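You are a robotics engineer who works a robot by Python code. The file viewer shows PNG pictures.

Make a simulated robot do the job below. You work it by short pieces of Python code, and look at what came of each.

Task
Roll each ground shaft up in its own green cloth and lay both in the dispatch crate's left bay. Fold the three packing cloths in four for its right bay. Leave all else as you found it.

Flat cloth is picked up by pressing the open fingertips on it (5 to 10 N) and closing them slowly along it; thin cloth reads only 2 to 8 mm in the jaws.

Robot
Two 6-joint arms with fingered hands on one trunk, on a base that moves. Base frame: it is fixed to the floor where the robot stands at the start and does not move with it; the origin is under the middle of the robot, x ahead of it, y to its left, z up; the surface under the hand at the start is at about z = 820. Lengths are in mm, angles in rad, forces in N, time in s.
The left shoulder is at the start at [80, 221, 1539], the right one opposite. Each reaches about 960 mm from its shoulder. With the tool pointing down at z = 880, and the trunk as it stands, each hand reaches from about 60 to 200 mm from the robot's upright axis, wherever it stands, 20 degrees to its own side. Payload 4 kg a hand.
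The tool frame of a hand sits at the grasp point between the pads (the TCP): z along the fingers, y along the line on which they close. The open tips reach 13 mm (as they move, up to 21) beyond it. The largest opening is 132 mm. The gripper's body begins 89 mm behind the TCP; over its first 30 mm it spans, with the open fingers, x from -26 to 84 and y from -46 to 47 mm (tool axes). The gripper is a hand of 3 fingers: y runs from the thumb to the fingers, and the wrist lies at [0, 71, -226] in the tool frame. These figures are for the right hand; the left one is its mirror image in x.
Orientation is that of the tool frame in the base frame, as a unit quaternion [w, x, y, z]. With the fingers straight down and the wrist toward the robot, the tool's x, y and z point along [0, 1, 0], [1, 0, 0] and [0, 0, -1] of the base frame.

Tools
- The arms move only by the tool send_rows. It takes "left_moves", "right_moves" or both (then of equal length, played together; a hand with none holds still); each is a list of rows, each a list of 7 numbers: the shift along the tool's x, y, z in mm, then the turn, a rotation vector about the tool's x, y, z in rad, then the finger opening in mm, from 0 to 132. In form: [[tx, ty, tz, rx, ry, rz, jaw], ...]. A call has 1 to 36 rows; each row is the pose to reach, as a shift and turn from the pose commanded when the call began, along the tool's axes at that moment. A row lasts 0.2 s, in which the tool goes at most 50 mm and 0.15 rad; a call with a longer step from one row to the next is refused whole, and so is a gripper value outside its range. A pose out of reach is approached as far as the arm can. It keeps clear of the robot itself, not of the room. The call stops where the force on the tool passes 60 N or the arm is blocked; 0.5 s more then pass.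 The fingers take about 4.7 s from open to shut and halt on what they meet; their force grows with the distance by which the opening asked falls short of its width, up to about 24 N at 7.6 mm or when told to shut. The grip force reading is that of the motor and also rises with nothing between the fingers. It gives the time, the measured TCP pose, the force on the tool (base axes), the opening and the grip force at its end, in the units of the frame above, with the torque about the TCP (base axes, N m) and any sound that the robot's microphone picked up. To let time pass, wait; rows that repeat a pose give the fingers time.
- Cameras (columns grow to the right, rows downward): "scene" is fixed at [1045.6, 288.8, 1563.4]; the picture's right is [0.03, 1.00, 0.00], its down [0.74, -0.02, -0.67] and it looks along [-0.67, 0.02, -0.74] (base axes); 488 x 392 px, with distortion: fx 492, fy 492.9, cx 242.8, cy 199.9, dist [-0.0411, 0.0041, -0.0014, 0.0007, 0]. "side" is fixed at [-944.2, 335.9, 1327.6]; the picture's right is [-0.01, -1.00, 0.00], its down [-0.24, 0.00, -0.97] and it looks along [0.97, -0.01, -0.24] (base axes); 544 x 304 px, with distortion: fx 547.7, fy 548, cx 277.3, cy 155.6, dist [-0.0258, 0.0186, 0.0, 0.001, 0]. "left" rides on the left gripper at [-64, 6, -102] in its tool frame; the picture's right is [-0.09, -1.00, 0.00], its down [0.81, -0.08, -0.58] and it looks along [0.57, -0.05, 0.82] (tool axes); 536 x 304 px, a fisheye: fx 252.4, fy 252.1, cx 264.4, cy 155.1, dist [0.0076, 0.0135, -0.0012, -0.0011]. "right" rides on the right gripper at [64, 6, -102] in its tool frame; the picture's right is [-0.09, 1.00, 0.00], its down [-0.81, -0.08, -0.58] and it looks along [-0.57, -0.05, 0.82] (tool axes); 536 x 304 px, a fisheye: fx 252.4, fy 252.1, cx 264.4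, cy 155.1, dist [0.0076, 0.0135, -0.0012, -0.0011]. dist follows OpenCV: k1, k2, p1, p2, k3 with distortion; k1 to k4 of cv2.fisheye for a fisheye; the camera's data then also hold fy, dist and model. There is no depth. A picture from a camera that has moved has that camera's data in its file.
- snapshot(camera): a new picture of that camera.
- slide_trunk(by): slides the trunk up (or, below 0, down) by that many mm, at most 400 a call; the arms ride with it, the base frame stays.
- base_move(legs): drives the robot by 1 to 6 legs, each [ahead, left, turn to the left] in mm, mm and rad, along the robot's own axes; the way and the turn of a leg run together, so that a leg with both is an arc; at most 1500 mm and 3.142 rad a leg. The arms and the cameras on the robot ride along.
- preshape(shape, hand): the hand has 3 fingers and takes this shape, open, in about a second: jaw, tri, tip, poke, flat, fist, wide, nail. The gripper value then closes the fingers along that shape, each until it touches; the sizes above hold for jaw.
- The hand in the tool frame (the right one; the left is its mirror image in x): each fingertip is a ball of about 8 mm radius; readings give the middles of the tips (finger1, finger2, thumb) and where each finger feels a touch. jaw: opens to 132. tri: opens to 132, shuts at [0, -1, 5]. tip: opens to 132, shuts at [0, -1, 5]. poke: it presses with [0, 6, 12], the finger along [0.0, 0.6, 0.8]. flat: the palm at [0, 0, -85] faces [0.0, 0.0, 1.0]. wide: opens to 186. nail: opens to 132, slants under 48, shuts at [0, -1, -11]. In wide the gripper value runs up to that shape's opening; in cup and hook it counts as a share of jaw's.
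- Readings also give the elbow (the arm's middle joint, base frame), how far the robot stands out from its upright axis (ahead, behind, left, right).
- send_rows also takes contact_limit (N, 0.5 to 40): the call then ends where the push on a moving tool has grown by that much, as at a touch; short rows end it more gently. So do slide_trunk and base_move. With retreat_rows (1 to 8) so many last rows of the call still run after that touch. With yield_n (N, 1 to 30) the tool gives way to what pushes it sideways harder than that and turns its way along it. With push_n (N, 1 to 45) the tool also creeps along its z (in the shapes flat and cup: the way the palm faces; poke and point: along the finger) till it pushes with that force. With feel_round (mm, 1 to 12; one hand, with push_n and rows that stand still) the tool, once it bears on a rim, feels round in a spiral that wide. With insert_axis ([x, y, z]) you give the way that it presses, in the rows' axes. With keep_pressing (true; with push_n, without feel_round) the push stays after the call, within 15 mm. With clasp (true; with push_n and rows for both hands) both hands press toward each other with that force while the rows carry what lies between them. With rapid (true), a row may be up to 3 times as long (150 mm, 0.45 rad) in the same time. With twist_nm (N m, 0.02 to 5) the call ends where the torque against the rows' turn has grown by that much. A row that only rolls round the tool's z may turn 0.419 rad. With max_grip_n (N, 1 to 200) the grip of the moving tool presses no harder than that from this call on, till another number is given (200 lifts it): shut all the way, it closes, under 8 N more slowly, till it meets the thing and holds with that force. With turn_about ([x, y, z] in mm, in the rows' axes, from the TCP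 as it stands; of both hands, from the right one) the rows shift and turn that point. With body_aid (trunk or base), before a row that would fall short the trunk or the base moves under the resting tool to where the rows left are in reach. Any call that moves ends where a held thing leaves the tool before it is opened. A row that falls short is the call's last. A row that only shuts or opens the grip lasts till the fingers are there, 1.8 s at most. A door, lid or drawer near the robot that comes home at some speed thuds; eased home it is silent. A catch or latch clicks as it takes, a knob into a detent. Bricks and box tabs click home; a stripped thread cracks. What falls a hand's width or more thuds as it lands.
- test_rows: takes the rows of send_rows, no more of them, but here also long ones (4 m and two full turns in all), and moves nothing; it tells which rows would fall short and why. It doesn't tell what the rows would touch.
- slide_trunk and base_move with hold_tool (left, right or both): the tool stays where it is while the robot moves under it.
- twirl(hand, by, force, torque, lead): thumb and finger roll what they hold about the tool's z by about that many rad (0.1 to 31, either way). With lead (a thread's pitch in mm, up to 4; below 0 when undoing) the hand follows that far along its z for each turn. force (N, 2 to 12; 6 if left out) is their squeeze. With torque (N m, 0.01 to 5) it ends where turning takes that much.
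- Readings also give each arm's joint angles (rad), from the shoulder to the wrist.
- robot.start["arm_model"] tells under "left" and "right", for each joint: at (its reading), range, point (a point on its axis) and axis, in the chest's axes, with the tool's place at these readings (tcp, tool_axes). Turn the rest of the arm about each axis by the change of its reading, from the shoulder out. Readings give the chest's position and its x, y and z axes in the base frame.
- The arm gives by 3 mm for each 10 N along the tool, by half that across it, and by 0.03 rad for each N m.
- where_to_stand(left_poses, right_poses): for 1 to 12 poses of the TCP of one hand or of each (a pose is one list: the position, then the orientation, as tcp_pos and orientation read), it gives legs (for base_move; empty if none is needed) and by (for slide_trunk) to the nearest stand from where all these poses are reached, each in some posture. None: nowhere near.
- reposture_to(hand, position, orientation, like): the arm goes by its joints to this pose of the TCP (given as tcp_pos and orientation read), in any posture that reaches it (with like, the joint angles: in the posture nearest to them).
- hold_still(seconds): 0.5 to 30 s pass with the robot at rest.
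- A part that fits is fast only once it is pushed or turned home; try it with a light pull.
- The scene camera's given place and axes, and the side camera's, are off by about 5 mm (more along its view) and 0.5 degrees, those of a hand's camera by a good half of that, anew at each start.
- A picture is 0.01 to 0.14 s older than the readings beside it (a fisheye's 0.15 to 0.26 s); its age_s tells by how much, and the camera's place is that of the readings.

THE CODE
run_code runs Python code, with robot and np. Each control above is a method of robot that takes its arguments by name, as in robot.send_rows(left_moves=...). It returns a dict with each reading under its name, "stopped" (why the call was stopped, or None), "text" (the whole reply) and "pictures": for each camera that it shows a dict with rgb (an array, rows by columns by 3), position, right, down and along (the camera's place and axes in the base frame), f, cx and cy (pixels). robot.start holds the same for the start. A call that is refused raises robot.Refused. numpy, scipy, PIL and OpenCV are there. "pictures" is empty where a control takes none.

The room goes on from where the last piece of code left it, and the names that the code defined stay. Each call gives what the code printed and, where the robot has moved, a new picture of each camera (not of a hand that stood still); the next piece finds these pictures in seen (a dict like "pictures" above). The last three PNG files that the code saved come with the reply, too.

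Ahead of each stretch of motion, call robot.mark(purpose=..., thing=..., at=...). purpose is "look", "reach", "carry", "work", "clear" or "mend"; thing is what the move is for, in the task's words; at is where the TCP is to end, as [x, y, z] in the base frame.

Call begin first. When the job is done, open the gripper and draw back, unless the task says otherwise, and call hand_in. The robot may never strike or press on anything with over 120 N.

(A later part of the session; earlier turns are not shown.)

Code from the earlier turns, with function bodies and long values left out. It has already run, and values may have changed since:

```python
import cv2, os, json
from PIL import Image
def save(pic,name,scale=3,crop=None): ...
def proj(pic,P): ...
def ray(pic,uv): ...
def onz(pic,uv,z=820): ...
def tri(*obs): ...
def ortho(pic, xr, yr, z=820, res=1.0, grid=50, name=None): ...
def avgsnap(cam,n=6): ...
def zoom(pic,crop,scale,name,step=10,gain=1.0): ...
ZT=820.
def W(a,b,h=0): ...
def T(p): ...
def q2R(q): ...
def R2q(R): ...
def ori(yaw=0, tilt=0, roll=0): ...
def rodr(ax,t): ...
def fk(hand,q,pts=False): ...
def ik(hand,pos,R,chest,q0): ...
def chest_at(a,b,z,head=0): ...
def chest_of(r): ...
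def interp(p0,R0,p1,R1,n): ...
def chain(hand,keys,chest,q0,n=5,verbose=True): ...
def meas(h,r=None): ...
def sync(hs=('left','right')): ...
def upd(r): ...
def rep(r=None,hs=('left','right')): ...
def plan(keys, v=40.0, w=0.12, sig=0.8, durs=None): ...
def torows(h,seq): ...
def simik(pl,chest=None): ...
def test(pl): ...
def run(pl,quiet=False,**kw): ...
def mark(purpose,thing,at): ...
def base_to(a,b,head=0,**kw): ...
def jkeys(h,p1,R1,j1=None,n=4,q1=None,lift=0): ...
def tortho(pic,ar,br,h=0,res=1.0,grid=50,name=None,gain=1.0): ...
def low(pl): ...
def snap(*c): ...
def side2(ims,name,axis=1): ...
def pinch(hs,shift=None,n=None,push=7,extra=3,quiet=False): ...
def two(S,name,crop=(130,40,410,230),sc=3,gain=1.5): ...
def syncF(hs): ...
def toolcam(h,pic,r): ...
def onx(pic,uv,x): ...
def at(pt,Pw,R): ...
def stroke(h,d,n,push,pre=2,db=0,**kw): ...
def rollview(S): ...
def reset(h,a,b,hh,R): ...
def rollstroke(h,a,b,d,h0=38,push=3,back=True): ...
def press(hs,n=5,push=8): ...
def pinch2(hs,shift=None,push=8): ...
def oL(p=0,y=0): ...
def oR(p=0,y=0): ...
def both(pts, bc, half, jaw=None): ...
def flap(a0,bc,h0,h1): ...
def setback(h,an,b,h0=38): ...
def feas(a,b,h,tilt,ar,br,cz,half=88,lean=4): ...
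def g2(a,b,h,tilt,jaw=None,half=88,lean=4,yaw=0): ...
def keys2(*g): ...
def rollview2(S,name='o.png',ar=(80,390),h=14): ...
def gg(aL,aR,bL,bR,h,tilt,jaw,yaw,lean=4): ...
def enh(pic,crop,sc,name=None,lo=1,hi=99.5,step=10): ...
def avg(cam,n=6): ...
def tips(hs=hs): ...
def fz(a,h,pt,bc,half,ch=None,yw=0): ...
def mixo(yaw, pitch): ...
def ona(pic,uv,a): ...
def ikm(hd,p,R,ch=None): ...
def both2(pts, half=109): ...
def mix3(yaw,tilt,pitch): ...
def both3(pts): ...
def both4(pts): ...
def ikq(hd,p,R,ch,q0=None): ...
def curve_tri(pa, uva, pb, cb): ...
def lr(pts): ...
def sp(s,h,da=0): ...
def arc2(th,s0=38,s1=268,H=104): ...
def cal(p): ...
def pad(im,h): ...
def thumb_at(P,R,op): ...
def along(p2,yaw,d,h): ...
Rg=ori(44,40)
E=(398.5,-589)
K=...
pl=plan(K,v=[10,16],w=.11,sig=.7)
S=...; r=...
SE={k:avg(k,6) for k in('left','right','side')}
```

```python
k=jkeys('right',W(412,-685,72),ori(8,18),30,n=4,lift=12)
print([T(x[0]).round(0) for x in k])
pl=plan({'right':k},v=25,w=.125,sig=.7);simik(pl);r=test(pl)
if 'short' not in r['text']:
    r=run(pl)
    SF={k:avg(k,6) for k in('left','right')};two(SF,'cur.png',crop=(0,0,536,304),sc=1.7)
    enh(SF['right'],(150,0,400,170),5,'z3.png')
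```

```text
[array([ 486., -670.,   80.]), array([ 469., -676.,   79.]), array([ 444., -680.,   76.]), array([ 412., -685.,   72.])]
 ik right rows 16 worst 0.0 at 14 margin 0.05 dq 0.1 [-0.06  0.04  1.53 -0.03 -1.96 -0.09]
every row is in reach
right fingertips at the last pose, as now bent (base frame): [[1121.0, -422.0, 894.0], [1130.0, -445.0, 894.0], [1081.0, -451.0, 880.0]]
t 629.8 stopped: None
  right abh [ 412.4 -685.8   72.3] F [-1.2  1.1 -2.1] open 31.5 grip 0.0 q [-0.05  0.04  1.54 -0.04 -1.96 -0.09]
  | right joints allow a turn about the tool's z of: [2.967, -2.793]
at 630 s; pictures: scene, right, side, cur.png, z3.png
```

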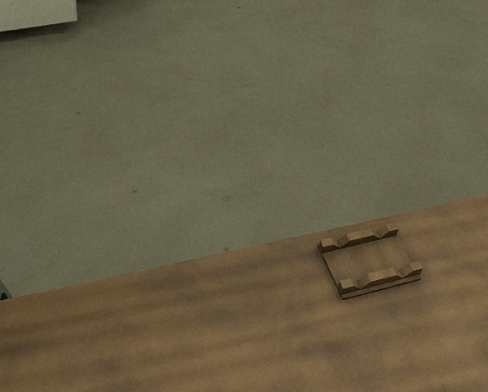

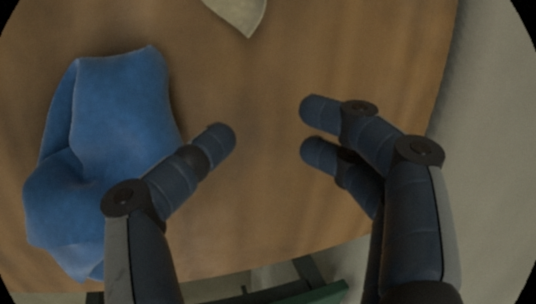

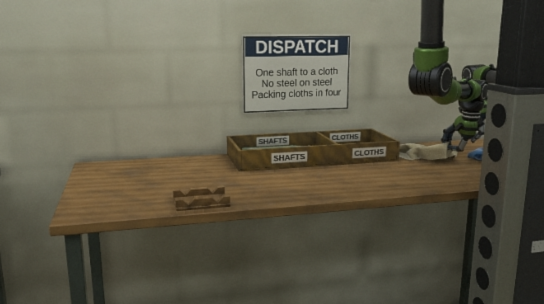

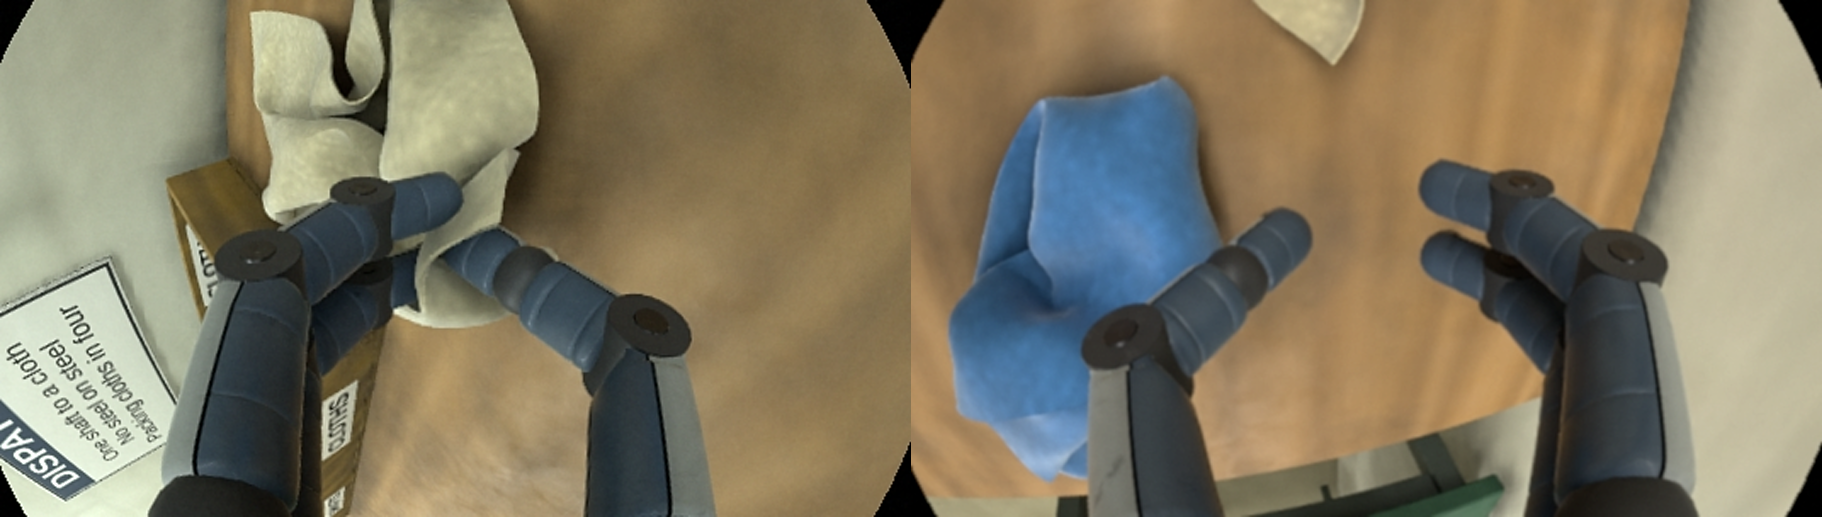

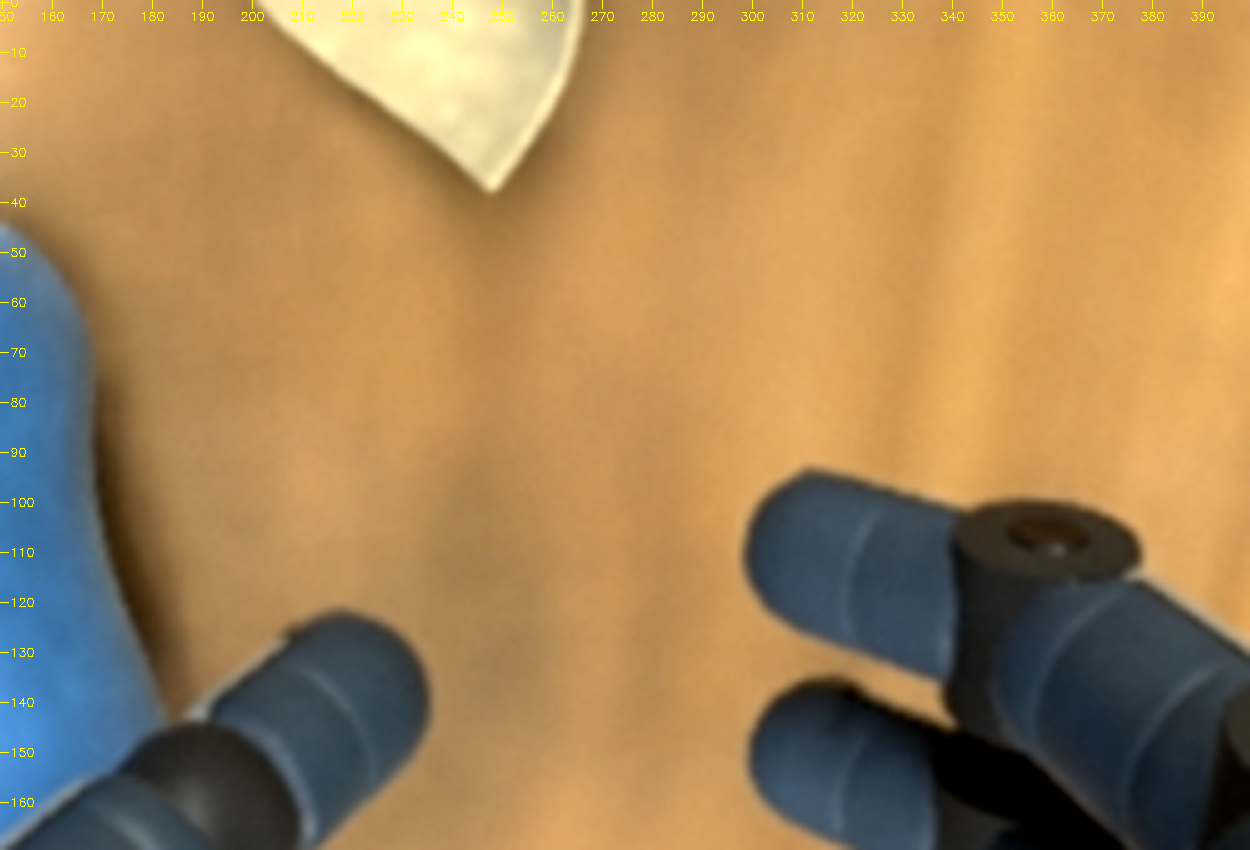

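```python
R1,R2=SE['right'],SF['right']
p,e=tri((R1,(259.5,197.3)),(R2,(248,38.5)));print('tip',T(p).round(1),e)
far=[(259.5,197.3),(250,190),(240,182),(228,175),(212,168)];near=[(259.5,197.3),(252,194),(236,203),(222,210),(212,230),(200,248)]
for u in((254,31),(260,22),(264,12),(266,1)): print('far',u,curve_tri(R2,u,R1,far)[:2])
for u in((240,31),(228,23),(215,13),(202,1)): print('near',u,curve_tri(R2,u,R1,near)[:2])
for u in((262,10),(263,1)): print('ridge',u,curve_tri(R2,u,R1,[(252,193),(240,187),(225,188),(210,189)])[:2])
```

```text
tip [ 416.  -644.2   22.2] [1.3, 1.3]
far (254, 31) (array([ 420.1, -638.3,   21.6]), [0.0, 0.0])
far (260, 22) (array([ 423.8, -632.8,   21. ]), [0.1, 0.1])
far (264, 12) (array([ 426.6, -626.4,   19.1]), [0.1, 0.1])
far (266, 1) (array([ 428.3, -619.4,   17.1]), [0.1, 0.1])
near (240, 31) (array([ 412.8, -638.7,   16.4]), [0.1, 0.1])
near (228, 23) (array([ 406.6, -633.9,    9.7]), [0.1, 0.1])
near (215, 13) (array([ 398.8, -627.3,    6.7]), [0.1, 0.1])
near (202, 1) (array([ 390.9, -619.5,    4.7]), [0.1, 0.1])
ridge (262, 10) (array([ 423.8, -625.4,   23.9]), [0.1, 0.1])
ridge (263, 1) (array([ 423.6, -619.9,   26. ]), [0.1, 0.1])
at 630 s; pictures: none, as the robot has not moved
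```

```python
Rg=ori(-18,0.5)
print(ikm('right',W(419,-626,15),Rg),ikm('right',W(419,-626,45),ori(-12,6)))
pl=plan({'right':[(W(420,-640,50),ori(-10,9),30),(W(419.5,-626,20),Rg,30)]},v=[14,9],w=.1,sig=.6);simik(pl);r=test(pl)
if 'short' not in r['text']:
    mark('reach','far corner of the cream packing cloth',W(419,-626,15))
    run(pl,quiet=True)
    r=press(['right'],n=4,push=4);rep(r,['right']);tips(['right'])
    S=snap('right');enh(S['right'],(120,0,420,240),3,'z3.png')
    syncF(['right'])
    r=pinch2(['right'],{'right':-3},push=4)
    S=snap('left','right');two(S,'cur.png',crop=(100,0,440,260),sc=2.5)
```

```text
0.11 0.03
 ik right rows 10 worst 0.0 at 7 margin 0.02 dq 0.11 [-0.13  0.33  0.96  0.29 -1.92  0.46]
every row is in reach
right fingertips at the last pose, as now bent (base frame): [[1121.0, -373.0, 835.0], [1119.0, -397.0, 835.0], [1072.0, -381.0, 835.0]]
t 634.1 stopped: None
  right abh [ 419.5 -627.    15.3] F [-1.1 -0.4  5.4] open 31.8 grip 0.0 q [-0.13  0.32  0.96  0.29 -1.91  0.45]
  | left_mean force: [0.71, -1.48, -0.42] | right_mean force: [-0.22, -0.2, 0.96] | right joints allow a turn about the tool's z of: [2.443, -1.222]
   right [array([ 445.2, -622.9,   11.1]), array([ 437.2, -646. ,   10.5]), array([ 396.5, -619.4,   10.8])]
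t 638.7 stopped: None
  right abh [ 418.  -625.9   11.8] F [ 1.2 -0.8  3.3] open 5.2 grip 24.4 q [-0.13  0.31  0.96  0.29 -1.9   0.45]
  | left_mean force: [0.72, -1.43, -0.38] | right_mean force: [1.23, -0.06, 2.67] | right_touch: [[11.4, 3.3, 10.0], -, -] | right joints allow a turn about the tool's z of: [2.443, -1.222]
  tips [[12.3, 5.8, 2.9], [-12.2, 4.3, 2.9], [-0.1, -3.9, 0.8]]
at 639 s; pictures: scene, right, side, z3.png, cur.png
```

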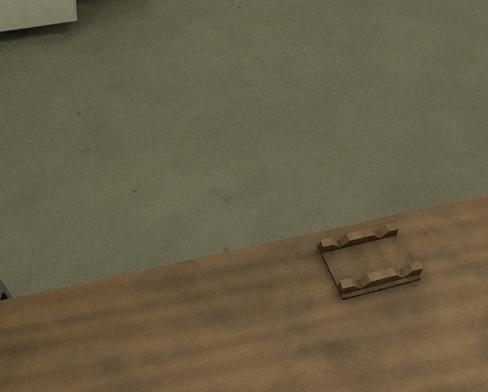

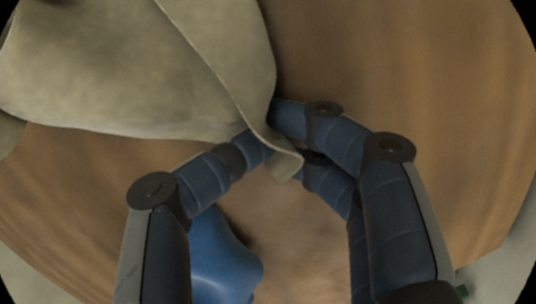

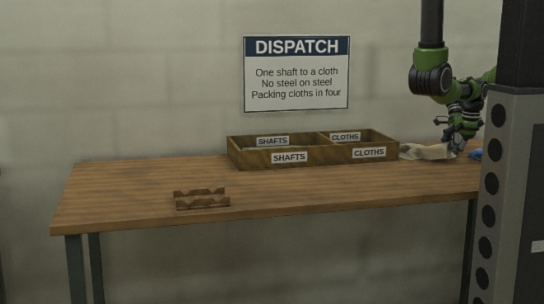

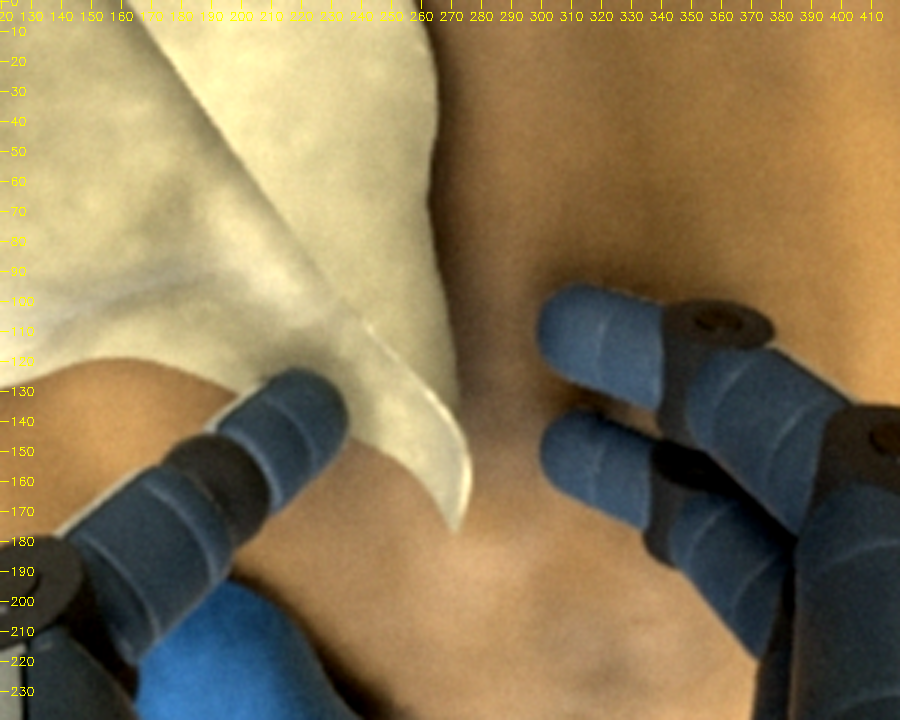

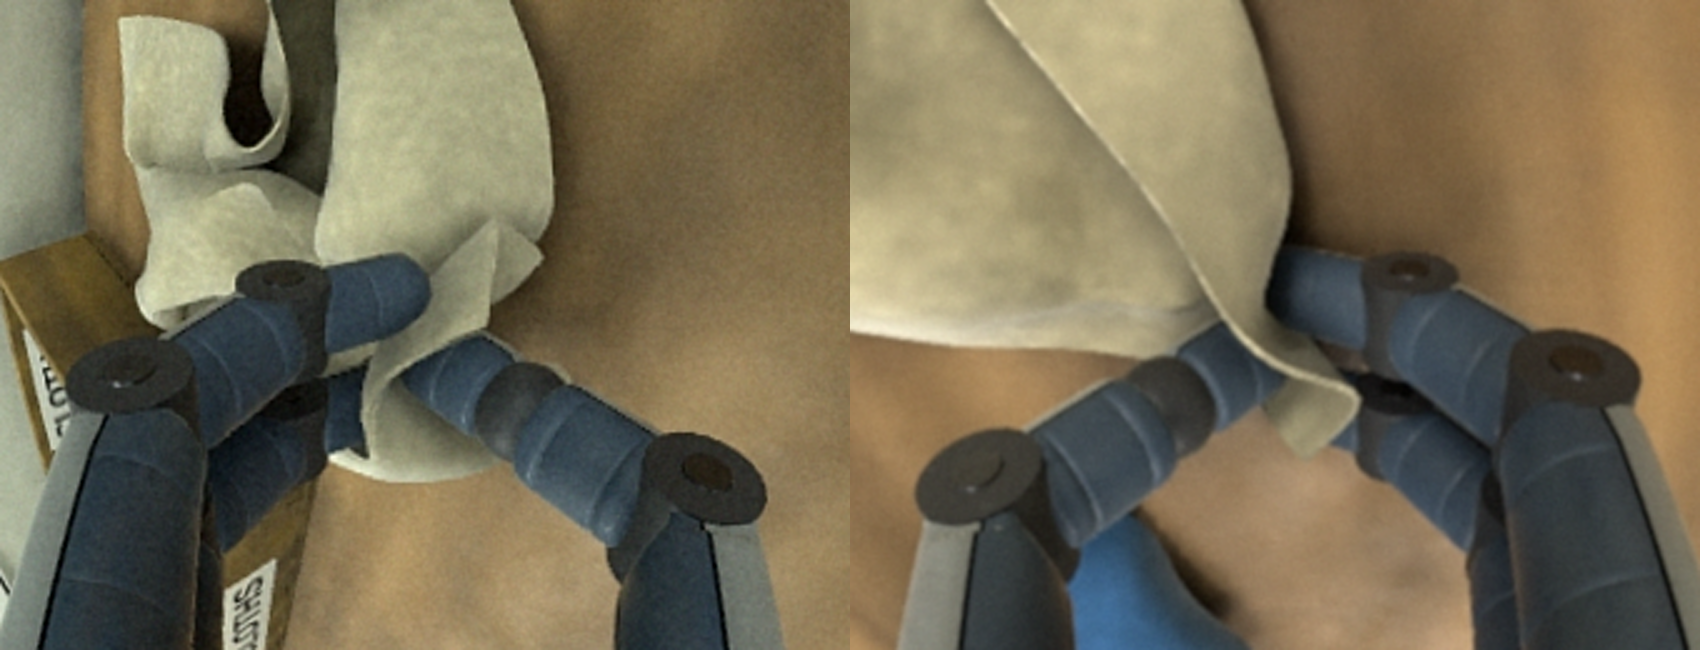

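```python
import inspect
rep()
S=snap('scene','side','left','right')
enh(S['scene'],(0,40,200,260),4,'a.png',step=20)
two(S,'b.png',crop=(68,0,468,304),sc=2,gain=1.3)
enh(S['side'],(350,100,544,304),4,'c.png',step=20)
```

```text
t 638.7 stopped: None
  left abh [ 315.  -536.4   62. ] F [ 0.4 -1.5 -0.1] open 5.8 grip 23.8 q [-0.96 -0.06  1.55 -0.03 -1.48  1.17]
  right abh [ 418.  -625.9   11.8] F [ 1.2 -0.8  3.3] open 5.2 grip 24.4 q [-0.13  0.31  0.96  0.29 -1.9   0.45]
  | left_mean force: [0.72, -1.43, -0.38] | right_mean force: [1.23, -0.06, 2.67] | right_touch: [[11.4, 3.3, 10.0], -, -] | right joints allow a turn about the tool's z of: [2.443, -1.222]
at 639 s; pictures: a.png, b.png, c.png
```

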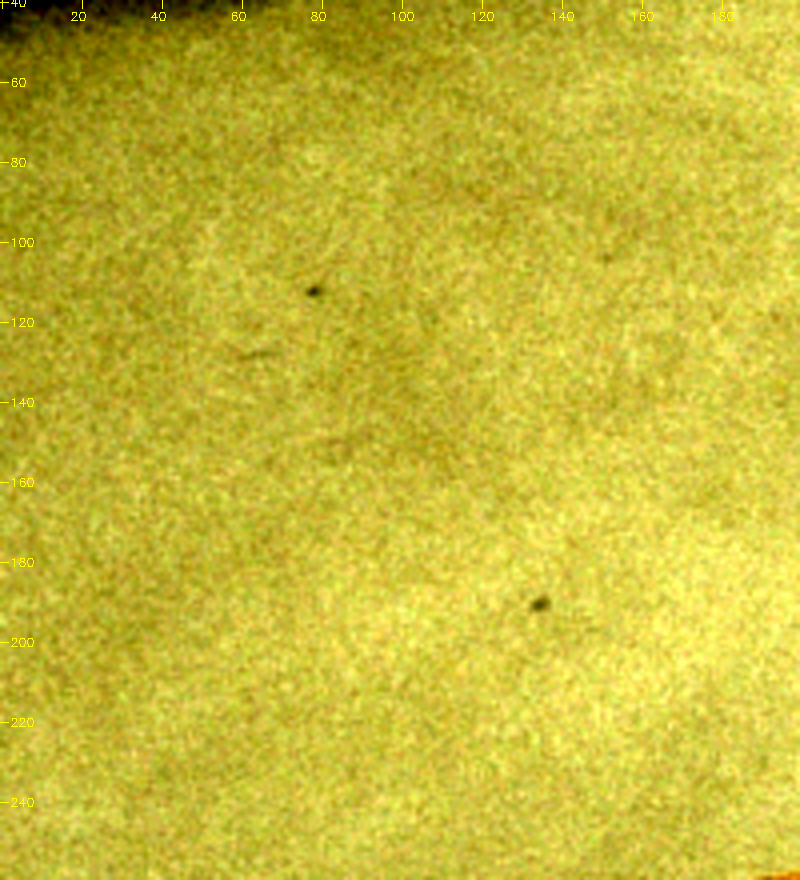

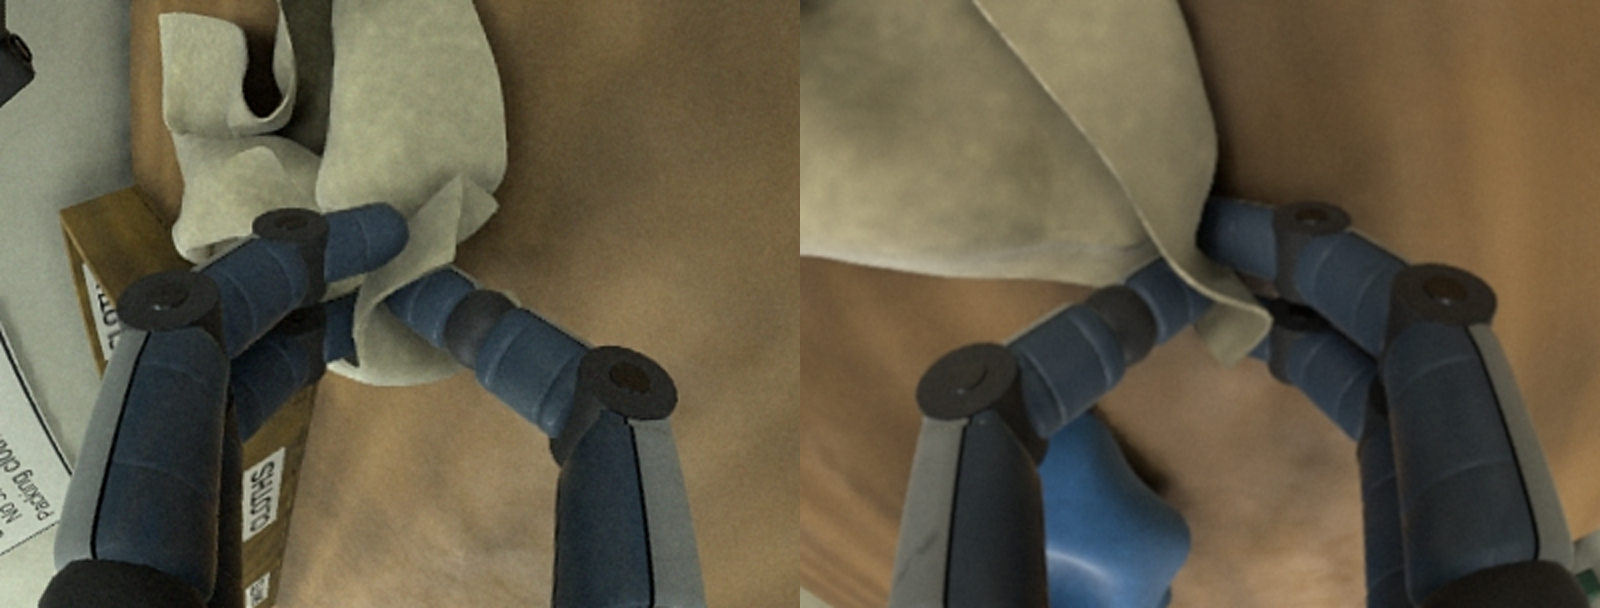

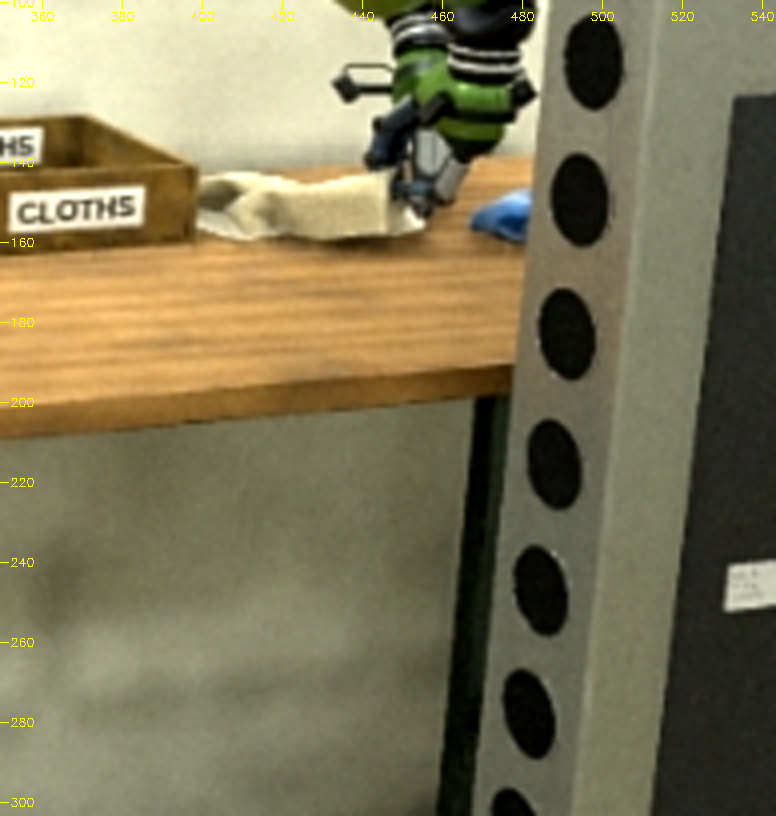

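```python
Image.fromarray(cv2.resize(S['scene']['rgb'],None,fx=2,fy=2,interpolation=cv2.INTER_CUBIC)).save('a.png')
for nm in ['SG','SB','SC','SD','SE','SF']:
    x=globals()[nm]; print(nm, type(x), list(x.keys())[:6])
ims=[]
for nm in ['SB','SC','SD','SE']:
    x=globals()[nm]
    for k in ('left','right'):
        if k in x: ims.append(np.clip(x[k]['rgb']*1.3,0,255).astype(np.uint8))
print(len(ims))
while len(ims)%3: ims.append(np.zeros_like(ims[0]))
Image.fromarray(np.concatenate([np.concatenate(ims[i:i+3],1) for i in range(0,len(ims),3)],0)).save('b.png')
```

```text
SG <class 'dict'> ['left', 'right', 'side']
SB <class 'dict'> ['left', 'right', 'side']
SC <class 'dict'> ['left', 'right', 'side']
SD <class 'dict'> ['left', 'right']
SE <class 'dict'> ['left', 'right', 'side']
SF <class 'dict'> ['left', 'right']
8
at 639 s; pictures: a.png, b.png
```

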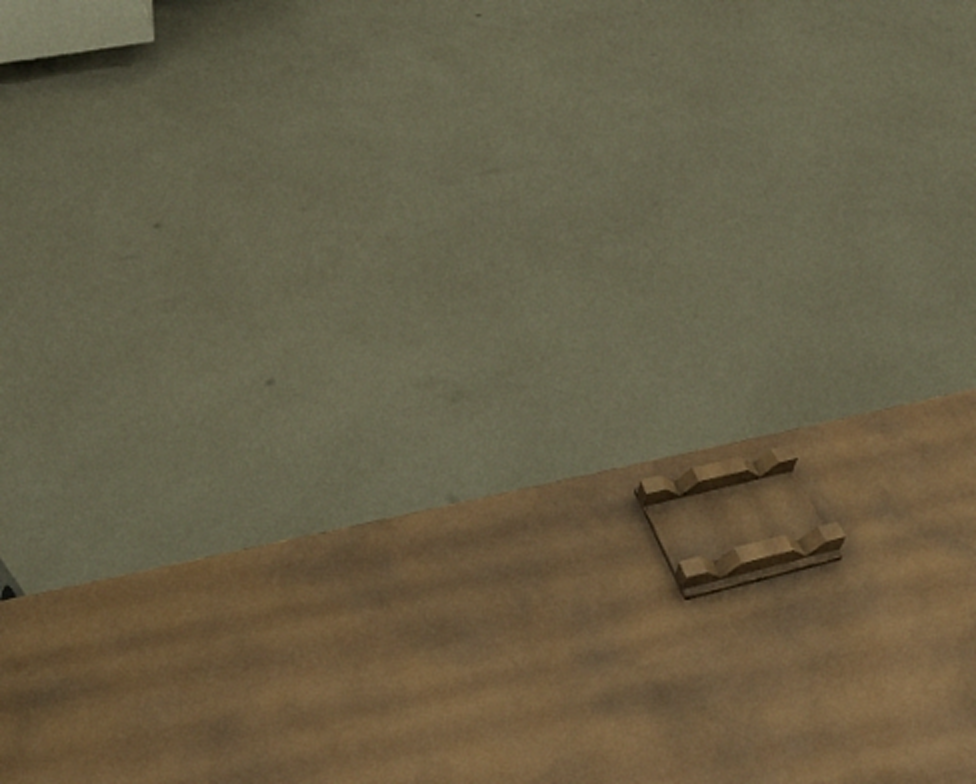

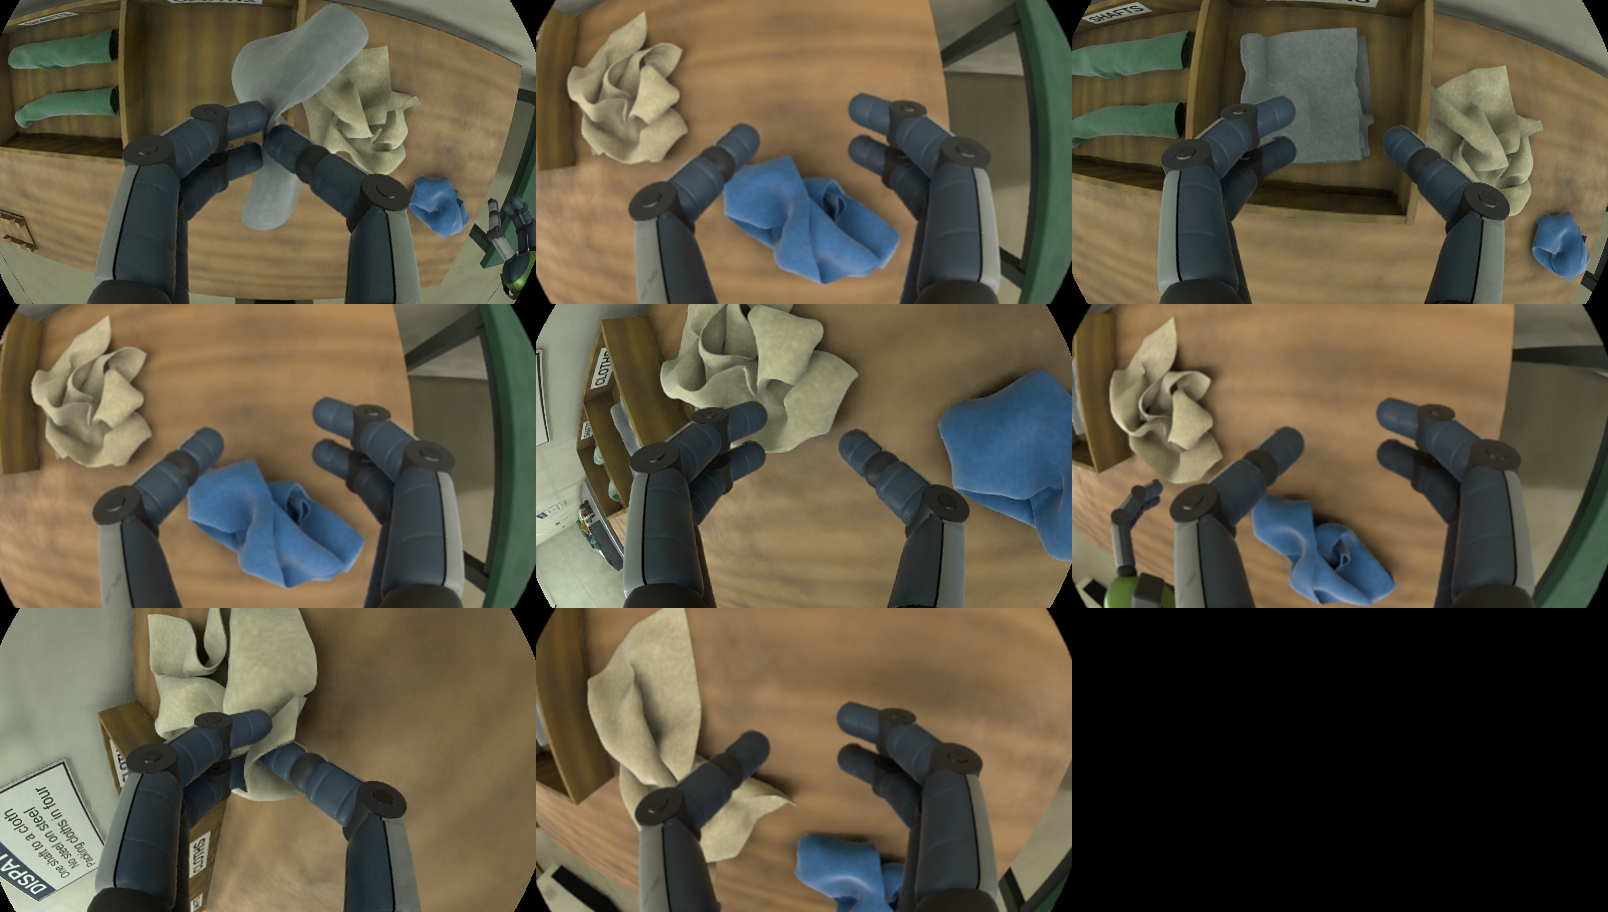

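```python
kL=[(W(325,-528,95),ori(8,46),0),(W(350,-490,170),ori(2,55),0),(W(370,-455,240),ori(0,60),0)]
kR=[(W(416,-626,50),mix3(-28,0,8),0),(W(400,-632,140),mix3(-65,0,18),0),(W(380,-640,230),mix3(-90,0,20),0)]
pl=plan({'left':kL,'right':kR},v=24,w=.12)
simik(pl);r=test(pl)
```

```text
ik left rows 14 worst 0.0 at 11 margin 0.39 dq 0.06 [-0.76 -0.28  2.15 -0.24 -1.62  0.72]
 ik right rows 14 worst 0.0 at 9 margin 0.1 dq 0.17 [ 0.01 -0.21  2.18  0.7  -1.61  1.6 ]
every row is in reach
left fingertips at the last pose, as now bent (base frame): [[1017.0, -240.0, 1065.0], [1011.0, -217.0, 1064.0], [1006.0, -230.0, 1057.0]]
right fingertips at the last pose, as now bent (base frame): [[1074.0, -409.0, 1050.0], [1051.0, -412.0, 1042.0], [1060.0, -402.0, 1049.0]]
at 639 s; pictures: scene, side
```

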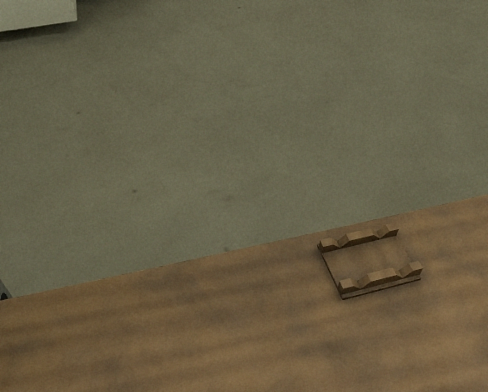

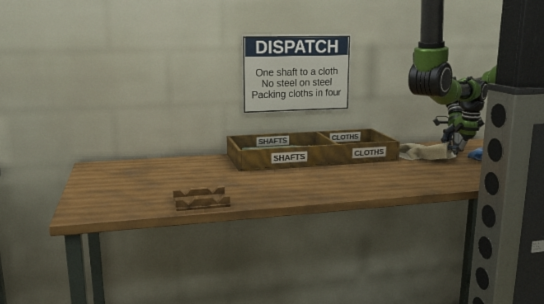

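```python
mark('work','cream packing cloth: lift by two corners',W(370,-455,240))
r=run(pl)
S=snap('side','left','right')
two(S,'b.png',crop=(0,0,536,304),sc=1.5,gain=1.3)
enh(S['side'],(370,60,500,190),6,'c.png',step=20)
```

```text
t 642.0 stopped: None
  left abh [ 369.6 -456.4  240.4] F [ 0.5 -2.1  0. ] open 5.8 grip 24.0 q [-0.78 -0.28  2.15 -0.25 -1.62  0.74]
  right abh [ 380.3 -639.9  228.9] F [-1.6  1.5 -2.4] open 4.2 grip 23.8 q [ 0.01 -0.22  2.18  0.7  -1.62  1.59]
  | left joints allow a turn about the tool's z of: [4.014, -1.745] | right joints allow a turn about the tool's z of: [1.222, -0.524]
at 642 s; pictures: scene, right, left, side, b.png, c.png
```

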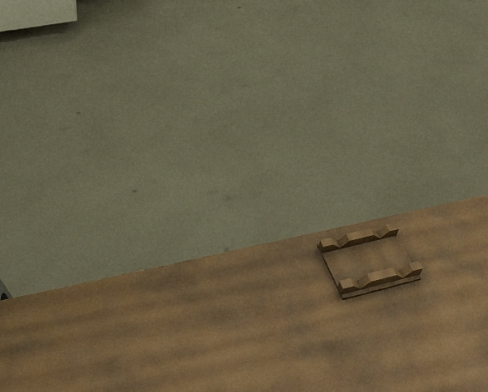

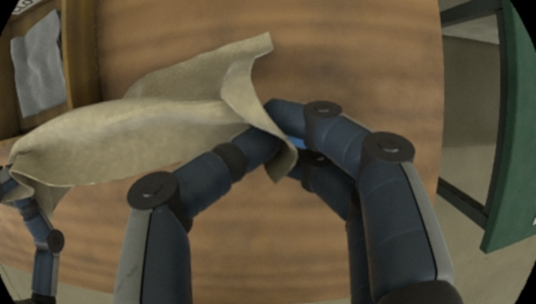

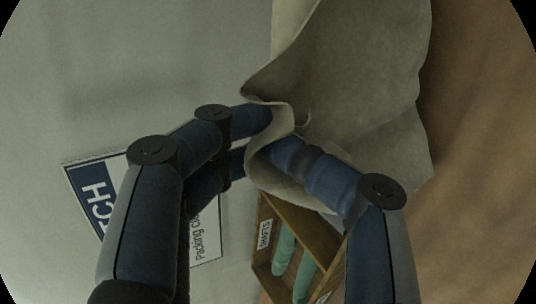

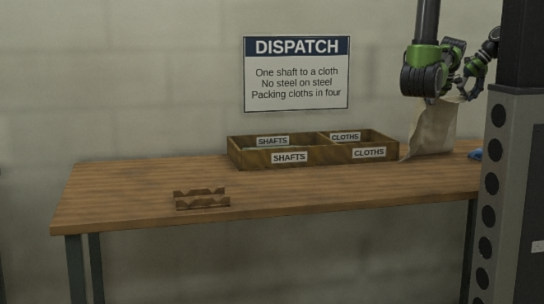

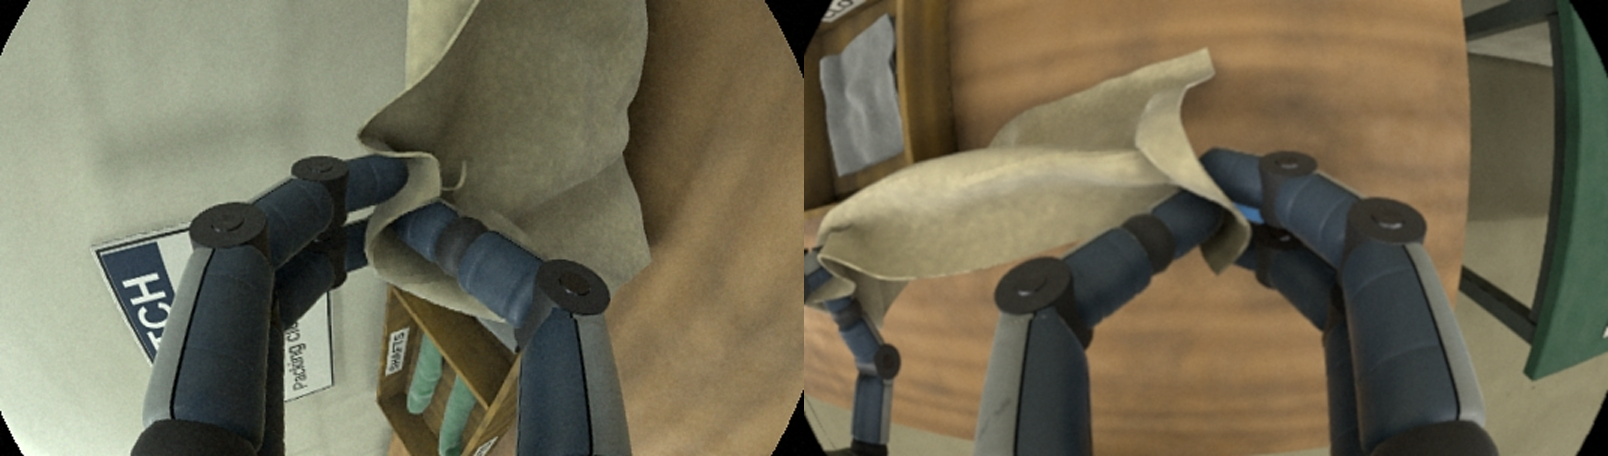

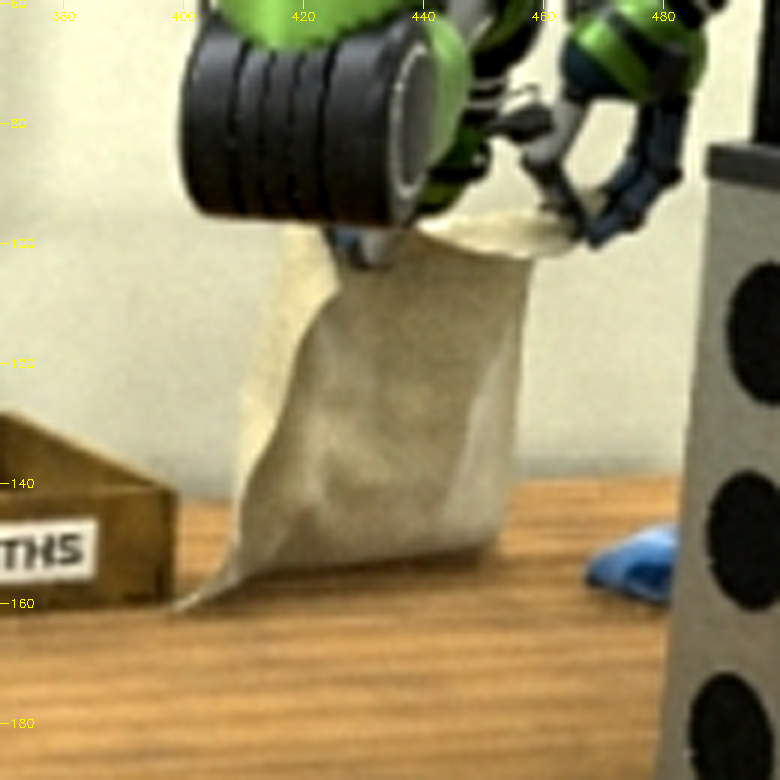

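```python
pl=plan({'left':[(W(345,-418,305),ori(0,62),0)],'right':[(W(350,-640,295),mix3(-90,0,26),0)]},v=18,w=.1)
simik(pl);r=test(pl)
if 'short' not in r['text']:
    mark('work','cream packing cloth: raise and spread',W(345,-418,305))
    r=run(pl)
    S=snap('side','left','right')
    two(S,'b.png',crop=(0,0,536,304),sc=1.5,gain=1.3)
    enh(S['side'],(370,50,500,180),6,'c.png',step=20)
```

```text
ik left rows 7 worst 0.0 at 1 margin 0.17 dq 0.05 [-0.74 -0.36  2.39 -0.26 -1.74  0.66]
 ik right rows 7 worst 0.0 at 6 margin 0.15 dq 0.05 [ 0.01 -0.29  2.42  0.7  -1.66  1.63]
every row is in reach
left fingertips at the last pose, as now bent (base frame): [[984.0, -210.0, 1129.0], [978.0, -186.0, 1129.0], [974.0, -200.0, 1122.0]]
right fingertips at the last pose, as now bent (base frame): [[1044.0, -415.0, 1117.0], [1023.0, -419.0, 1106.0], [1030.0, -409.0, 1114.0]]
t 644.7 stopped: None
  left abh [ 344.5 -422.4  305.6] F [  0.3 -12.9  -0.6] open 5.5 grip 24.2 q [-0.76 -0.37  2.4  -0.26 -1.74  0.67]
  right abh [ 349.1 -637.7  294.7] F [-1.9 11.7 -2. ] open 4.0 grip 24.3 q [ 0.01 -0.31  2.43  0.71 -1.65  1.63]
  | left joints allow a turn about the tool's z of: [3.84, -1.92] | right joints allow a turn about the tool's z of: [1.222, -0.349]
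at 645 s; pictures: scene, right, left, side, b.png, c.png
```

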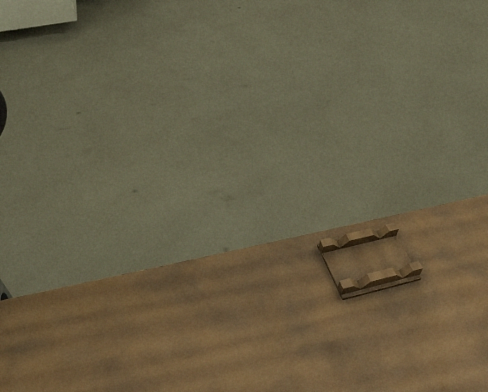

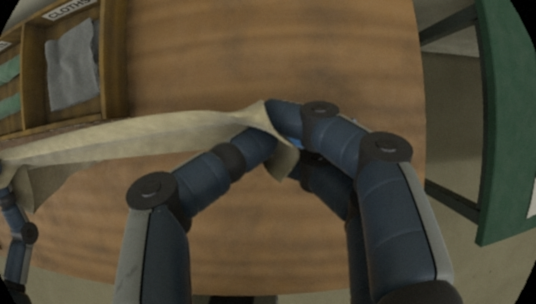

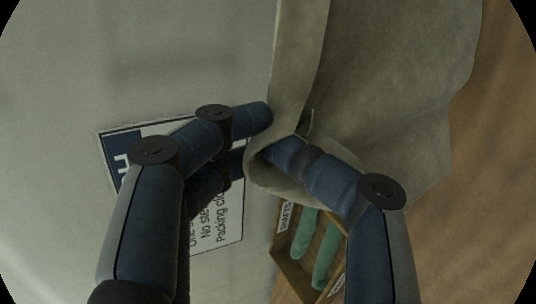

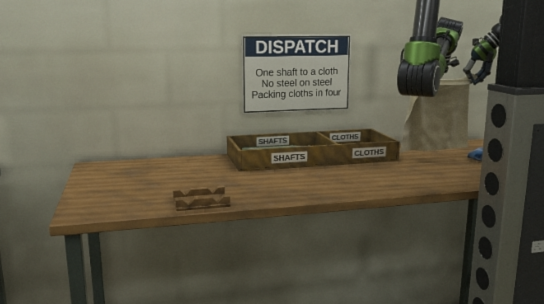

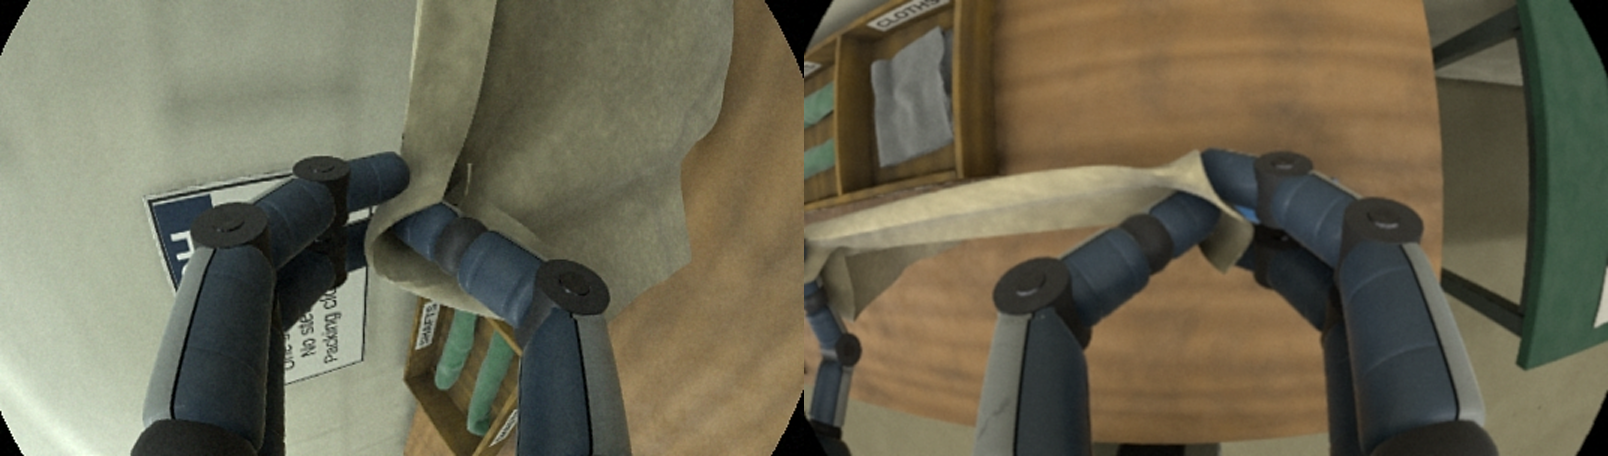

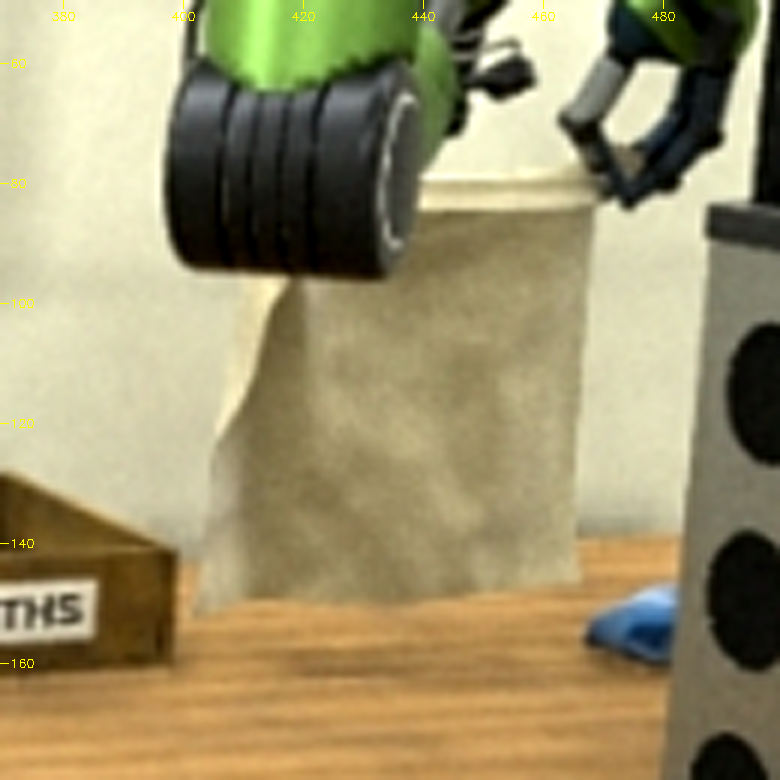

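```python
SH={k:avg(k,6) for k in ('side','left','right')}
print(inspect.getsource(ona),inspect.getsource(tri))
for uv in [(402,151),(466,146.5),(468,84),(440,84)]:
    print(uv,T(ona(cal(SH['side']),uv,350)).round(0))
enh(SH['left'],(200,0,500,250),4,'a.png',step=20)
enh(SH['right'],(0,80,320,250),4,'b.png',step=20)
```

```text
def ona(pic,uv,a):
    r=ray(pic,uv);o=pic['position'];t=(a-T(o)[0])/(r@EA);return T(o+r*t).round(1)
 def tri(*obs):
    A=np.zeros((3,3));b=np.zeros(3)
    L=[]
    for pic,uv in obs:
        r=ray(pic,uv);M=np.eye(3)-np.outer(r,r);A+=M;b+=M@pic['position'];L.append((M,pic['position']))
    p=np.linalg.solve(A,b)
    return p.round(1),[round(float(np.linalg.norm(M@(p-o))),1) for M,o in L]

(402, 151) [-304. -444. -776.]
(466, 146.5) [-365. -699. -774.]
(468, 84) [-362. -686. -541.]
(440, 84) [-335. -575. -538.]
at 648 s; pictures: a.png, b.png
```

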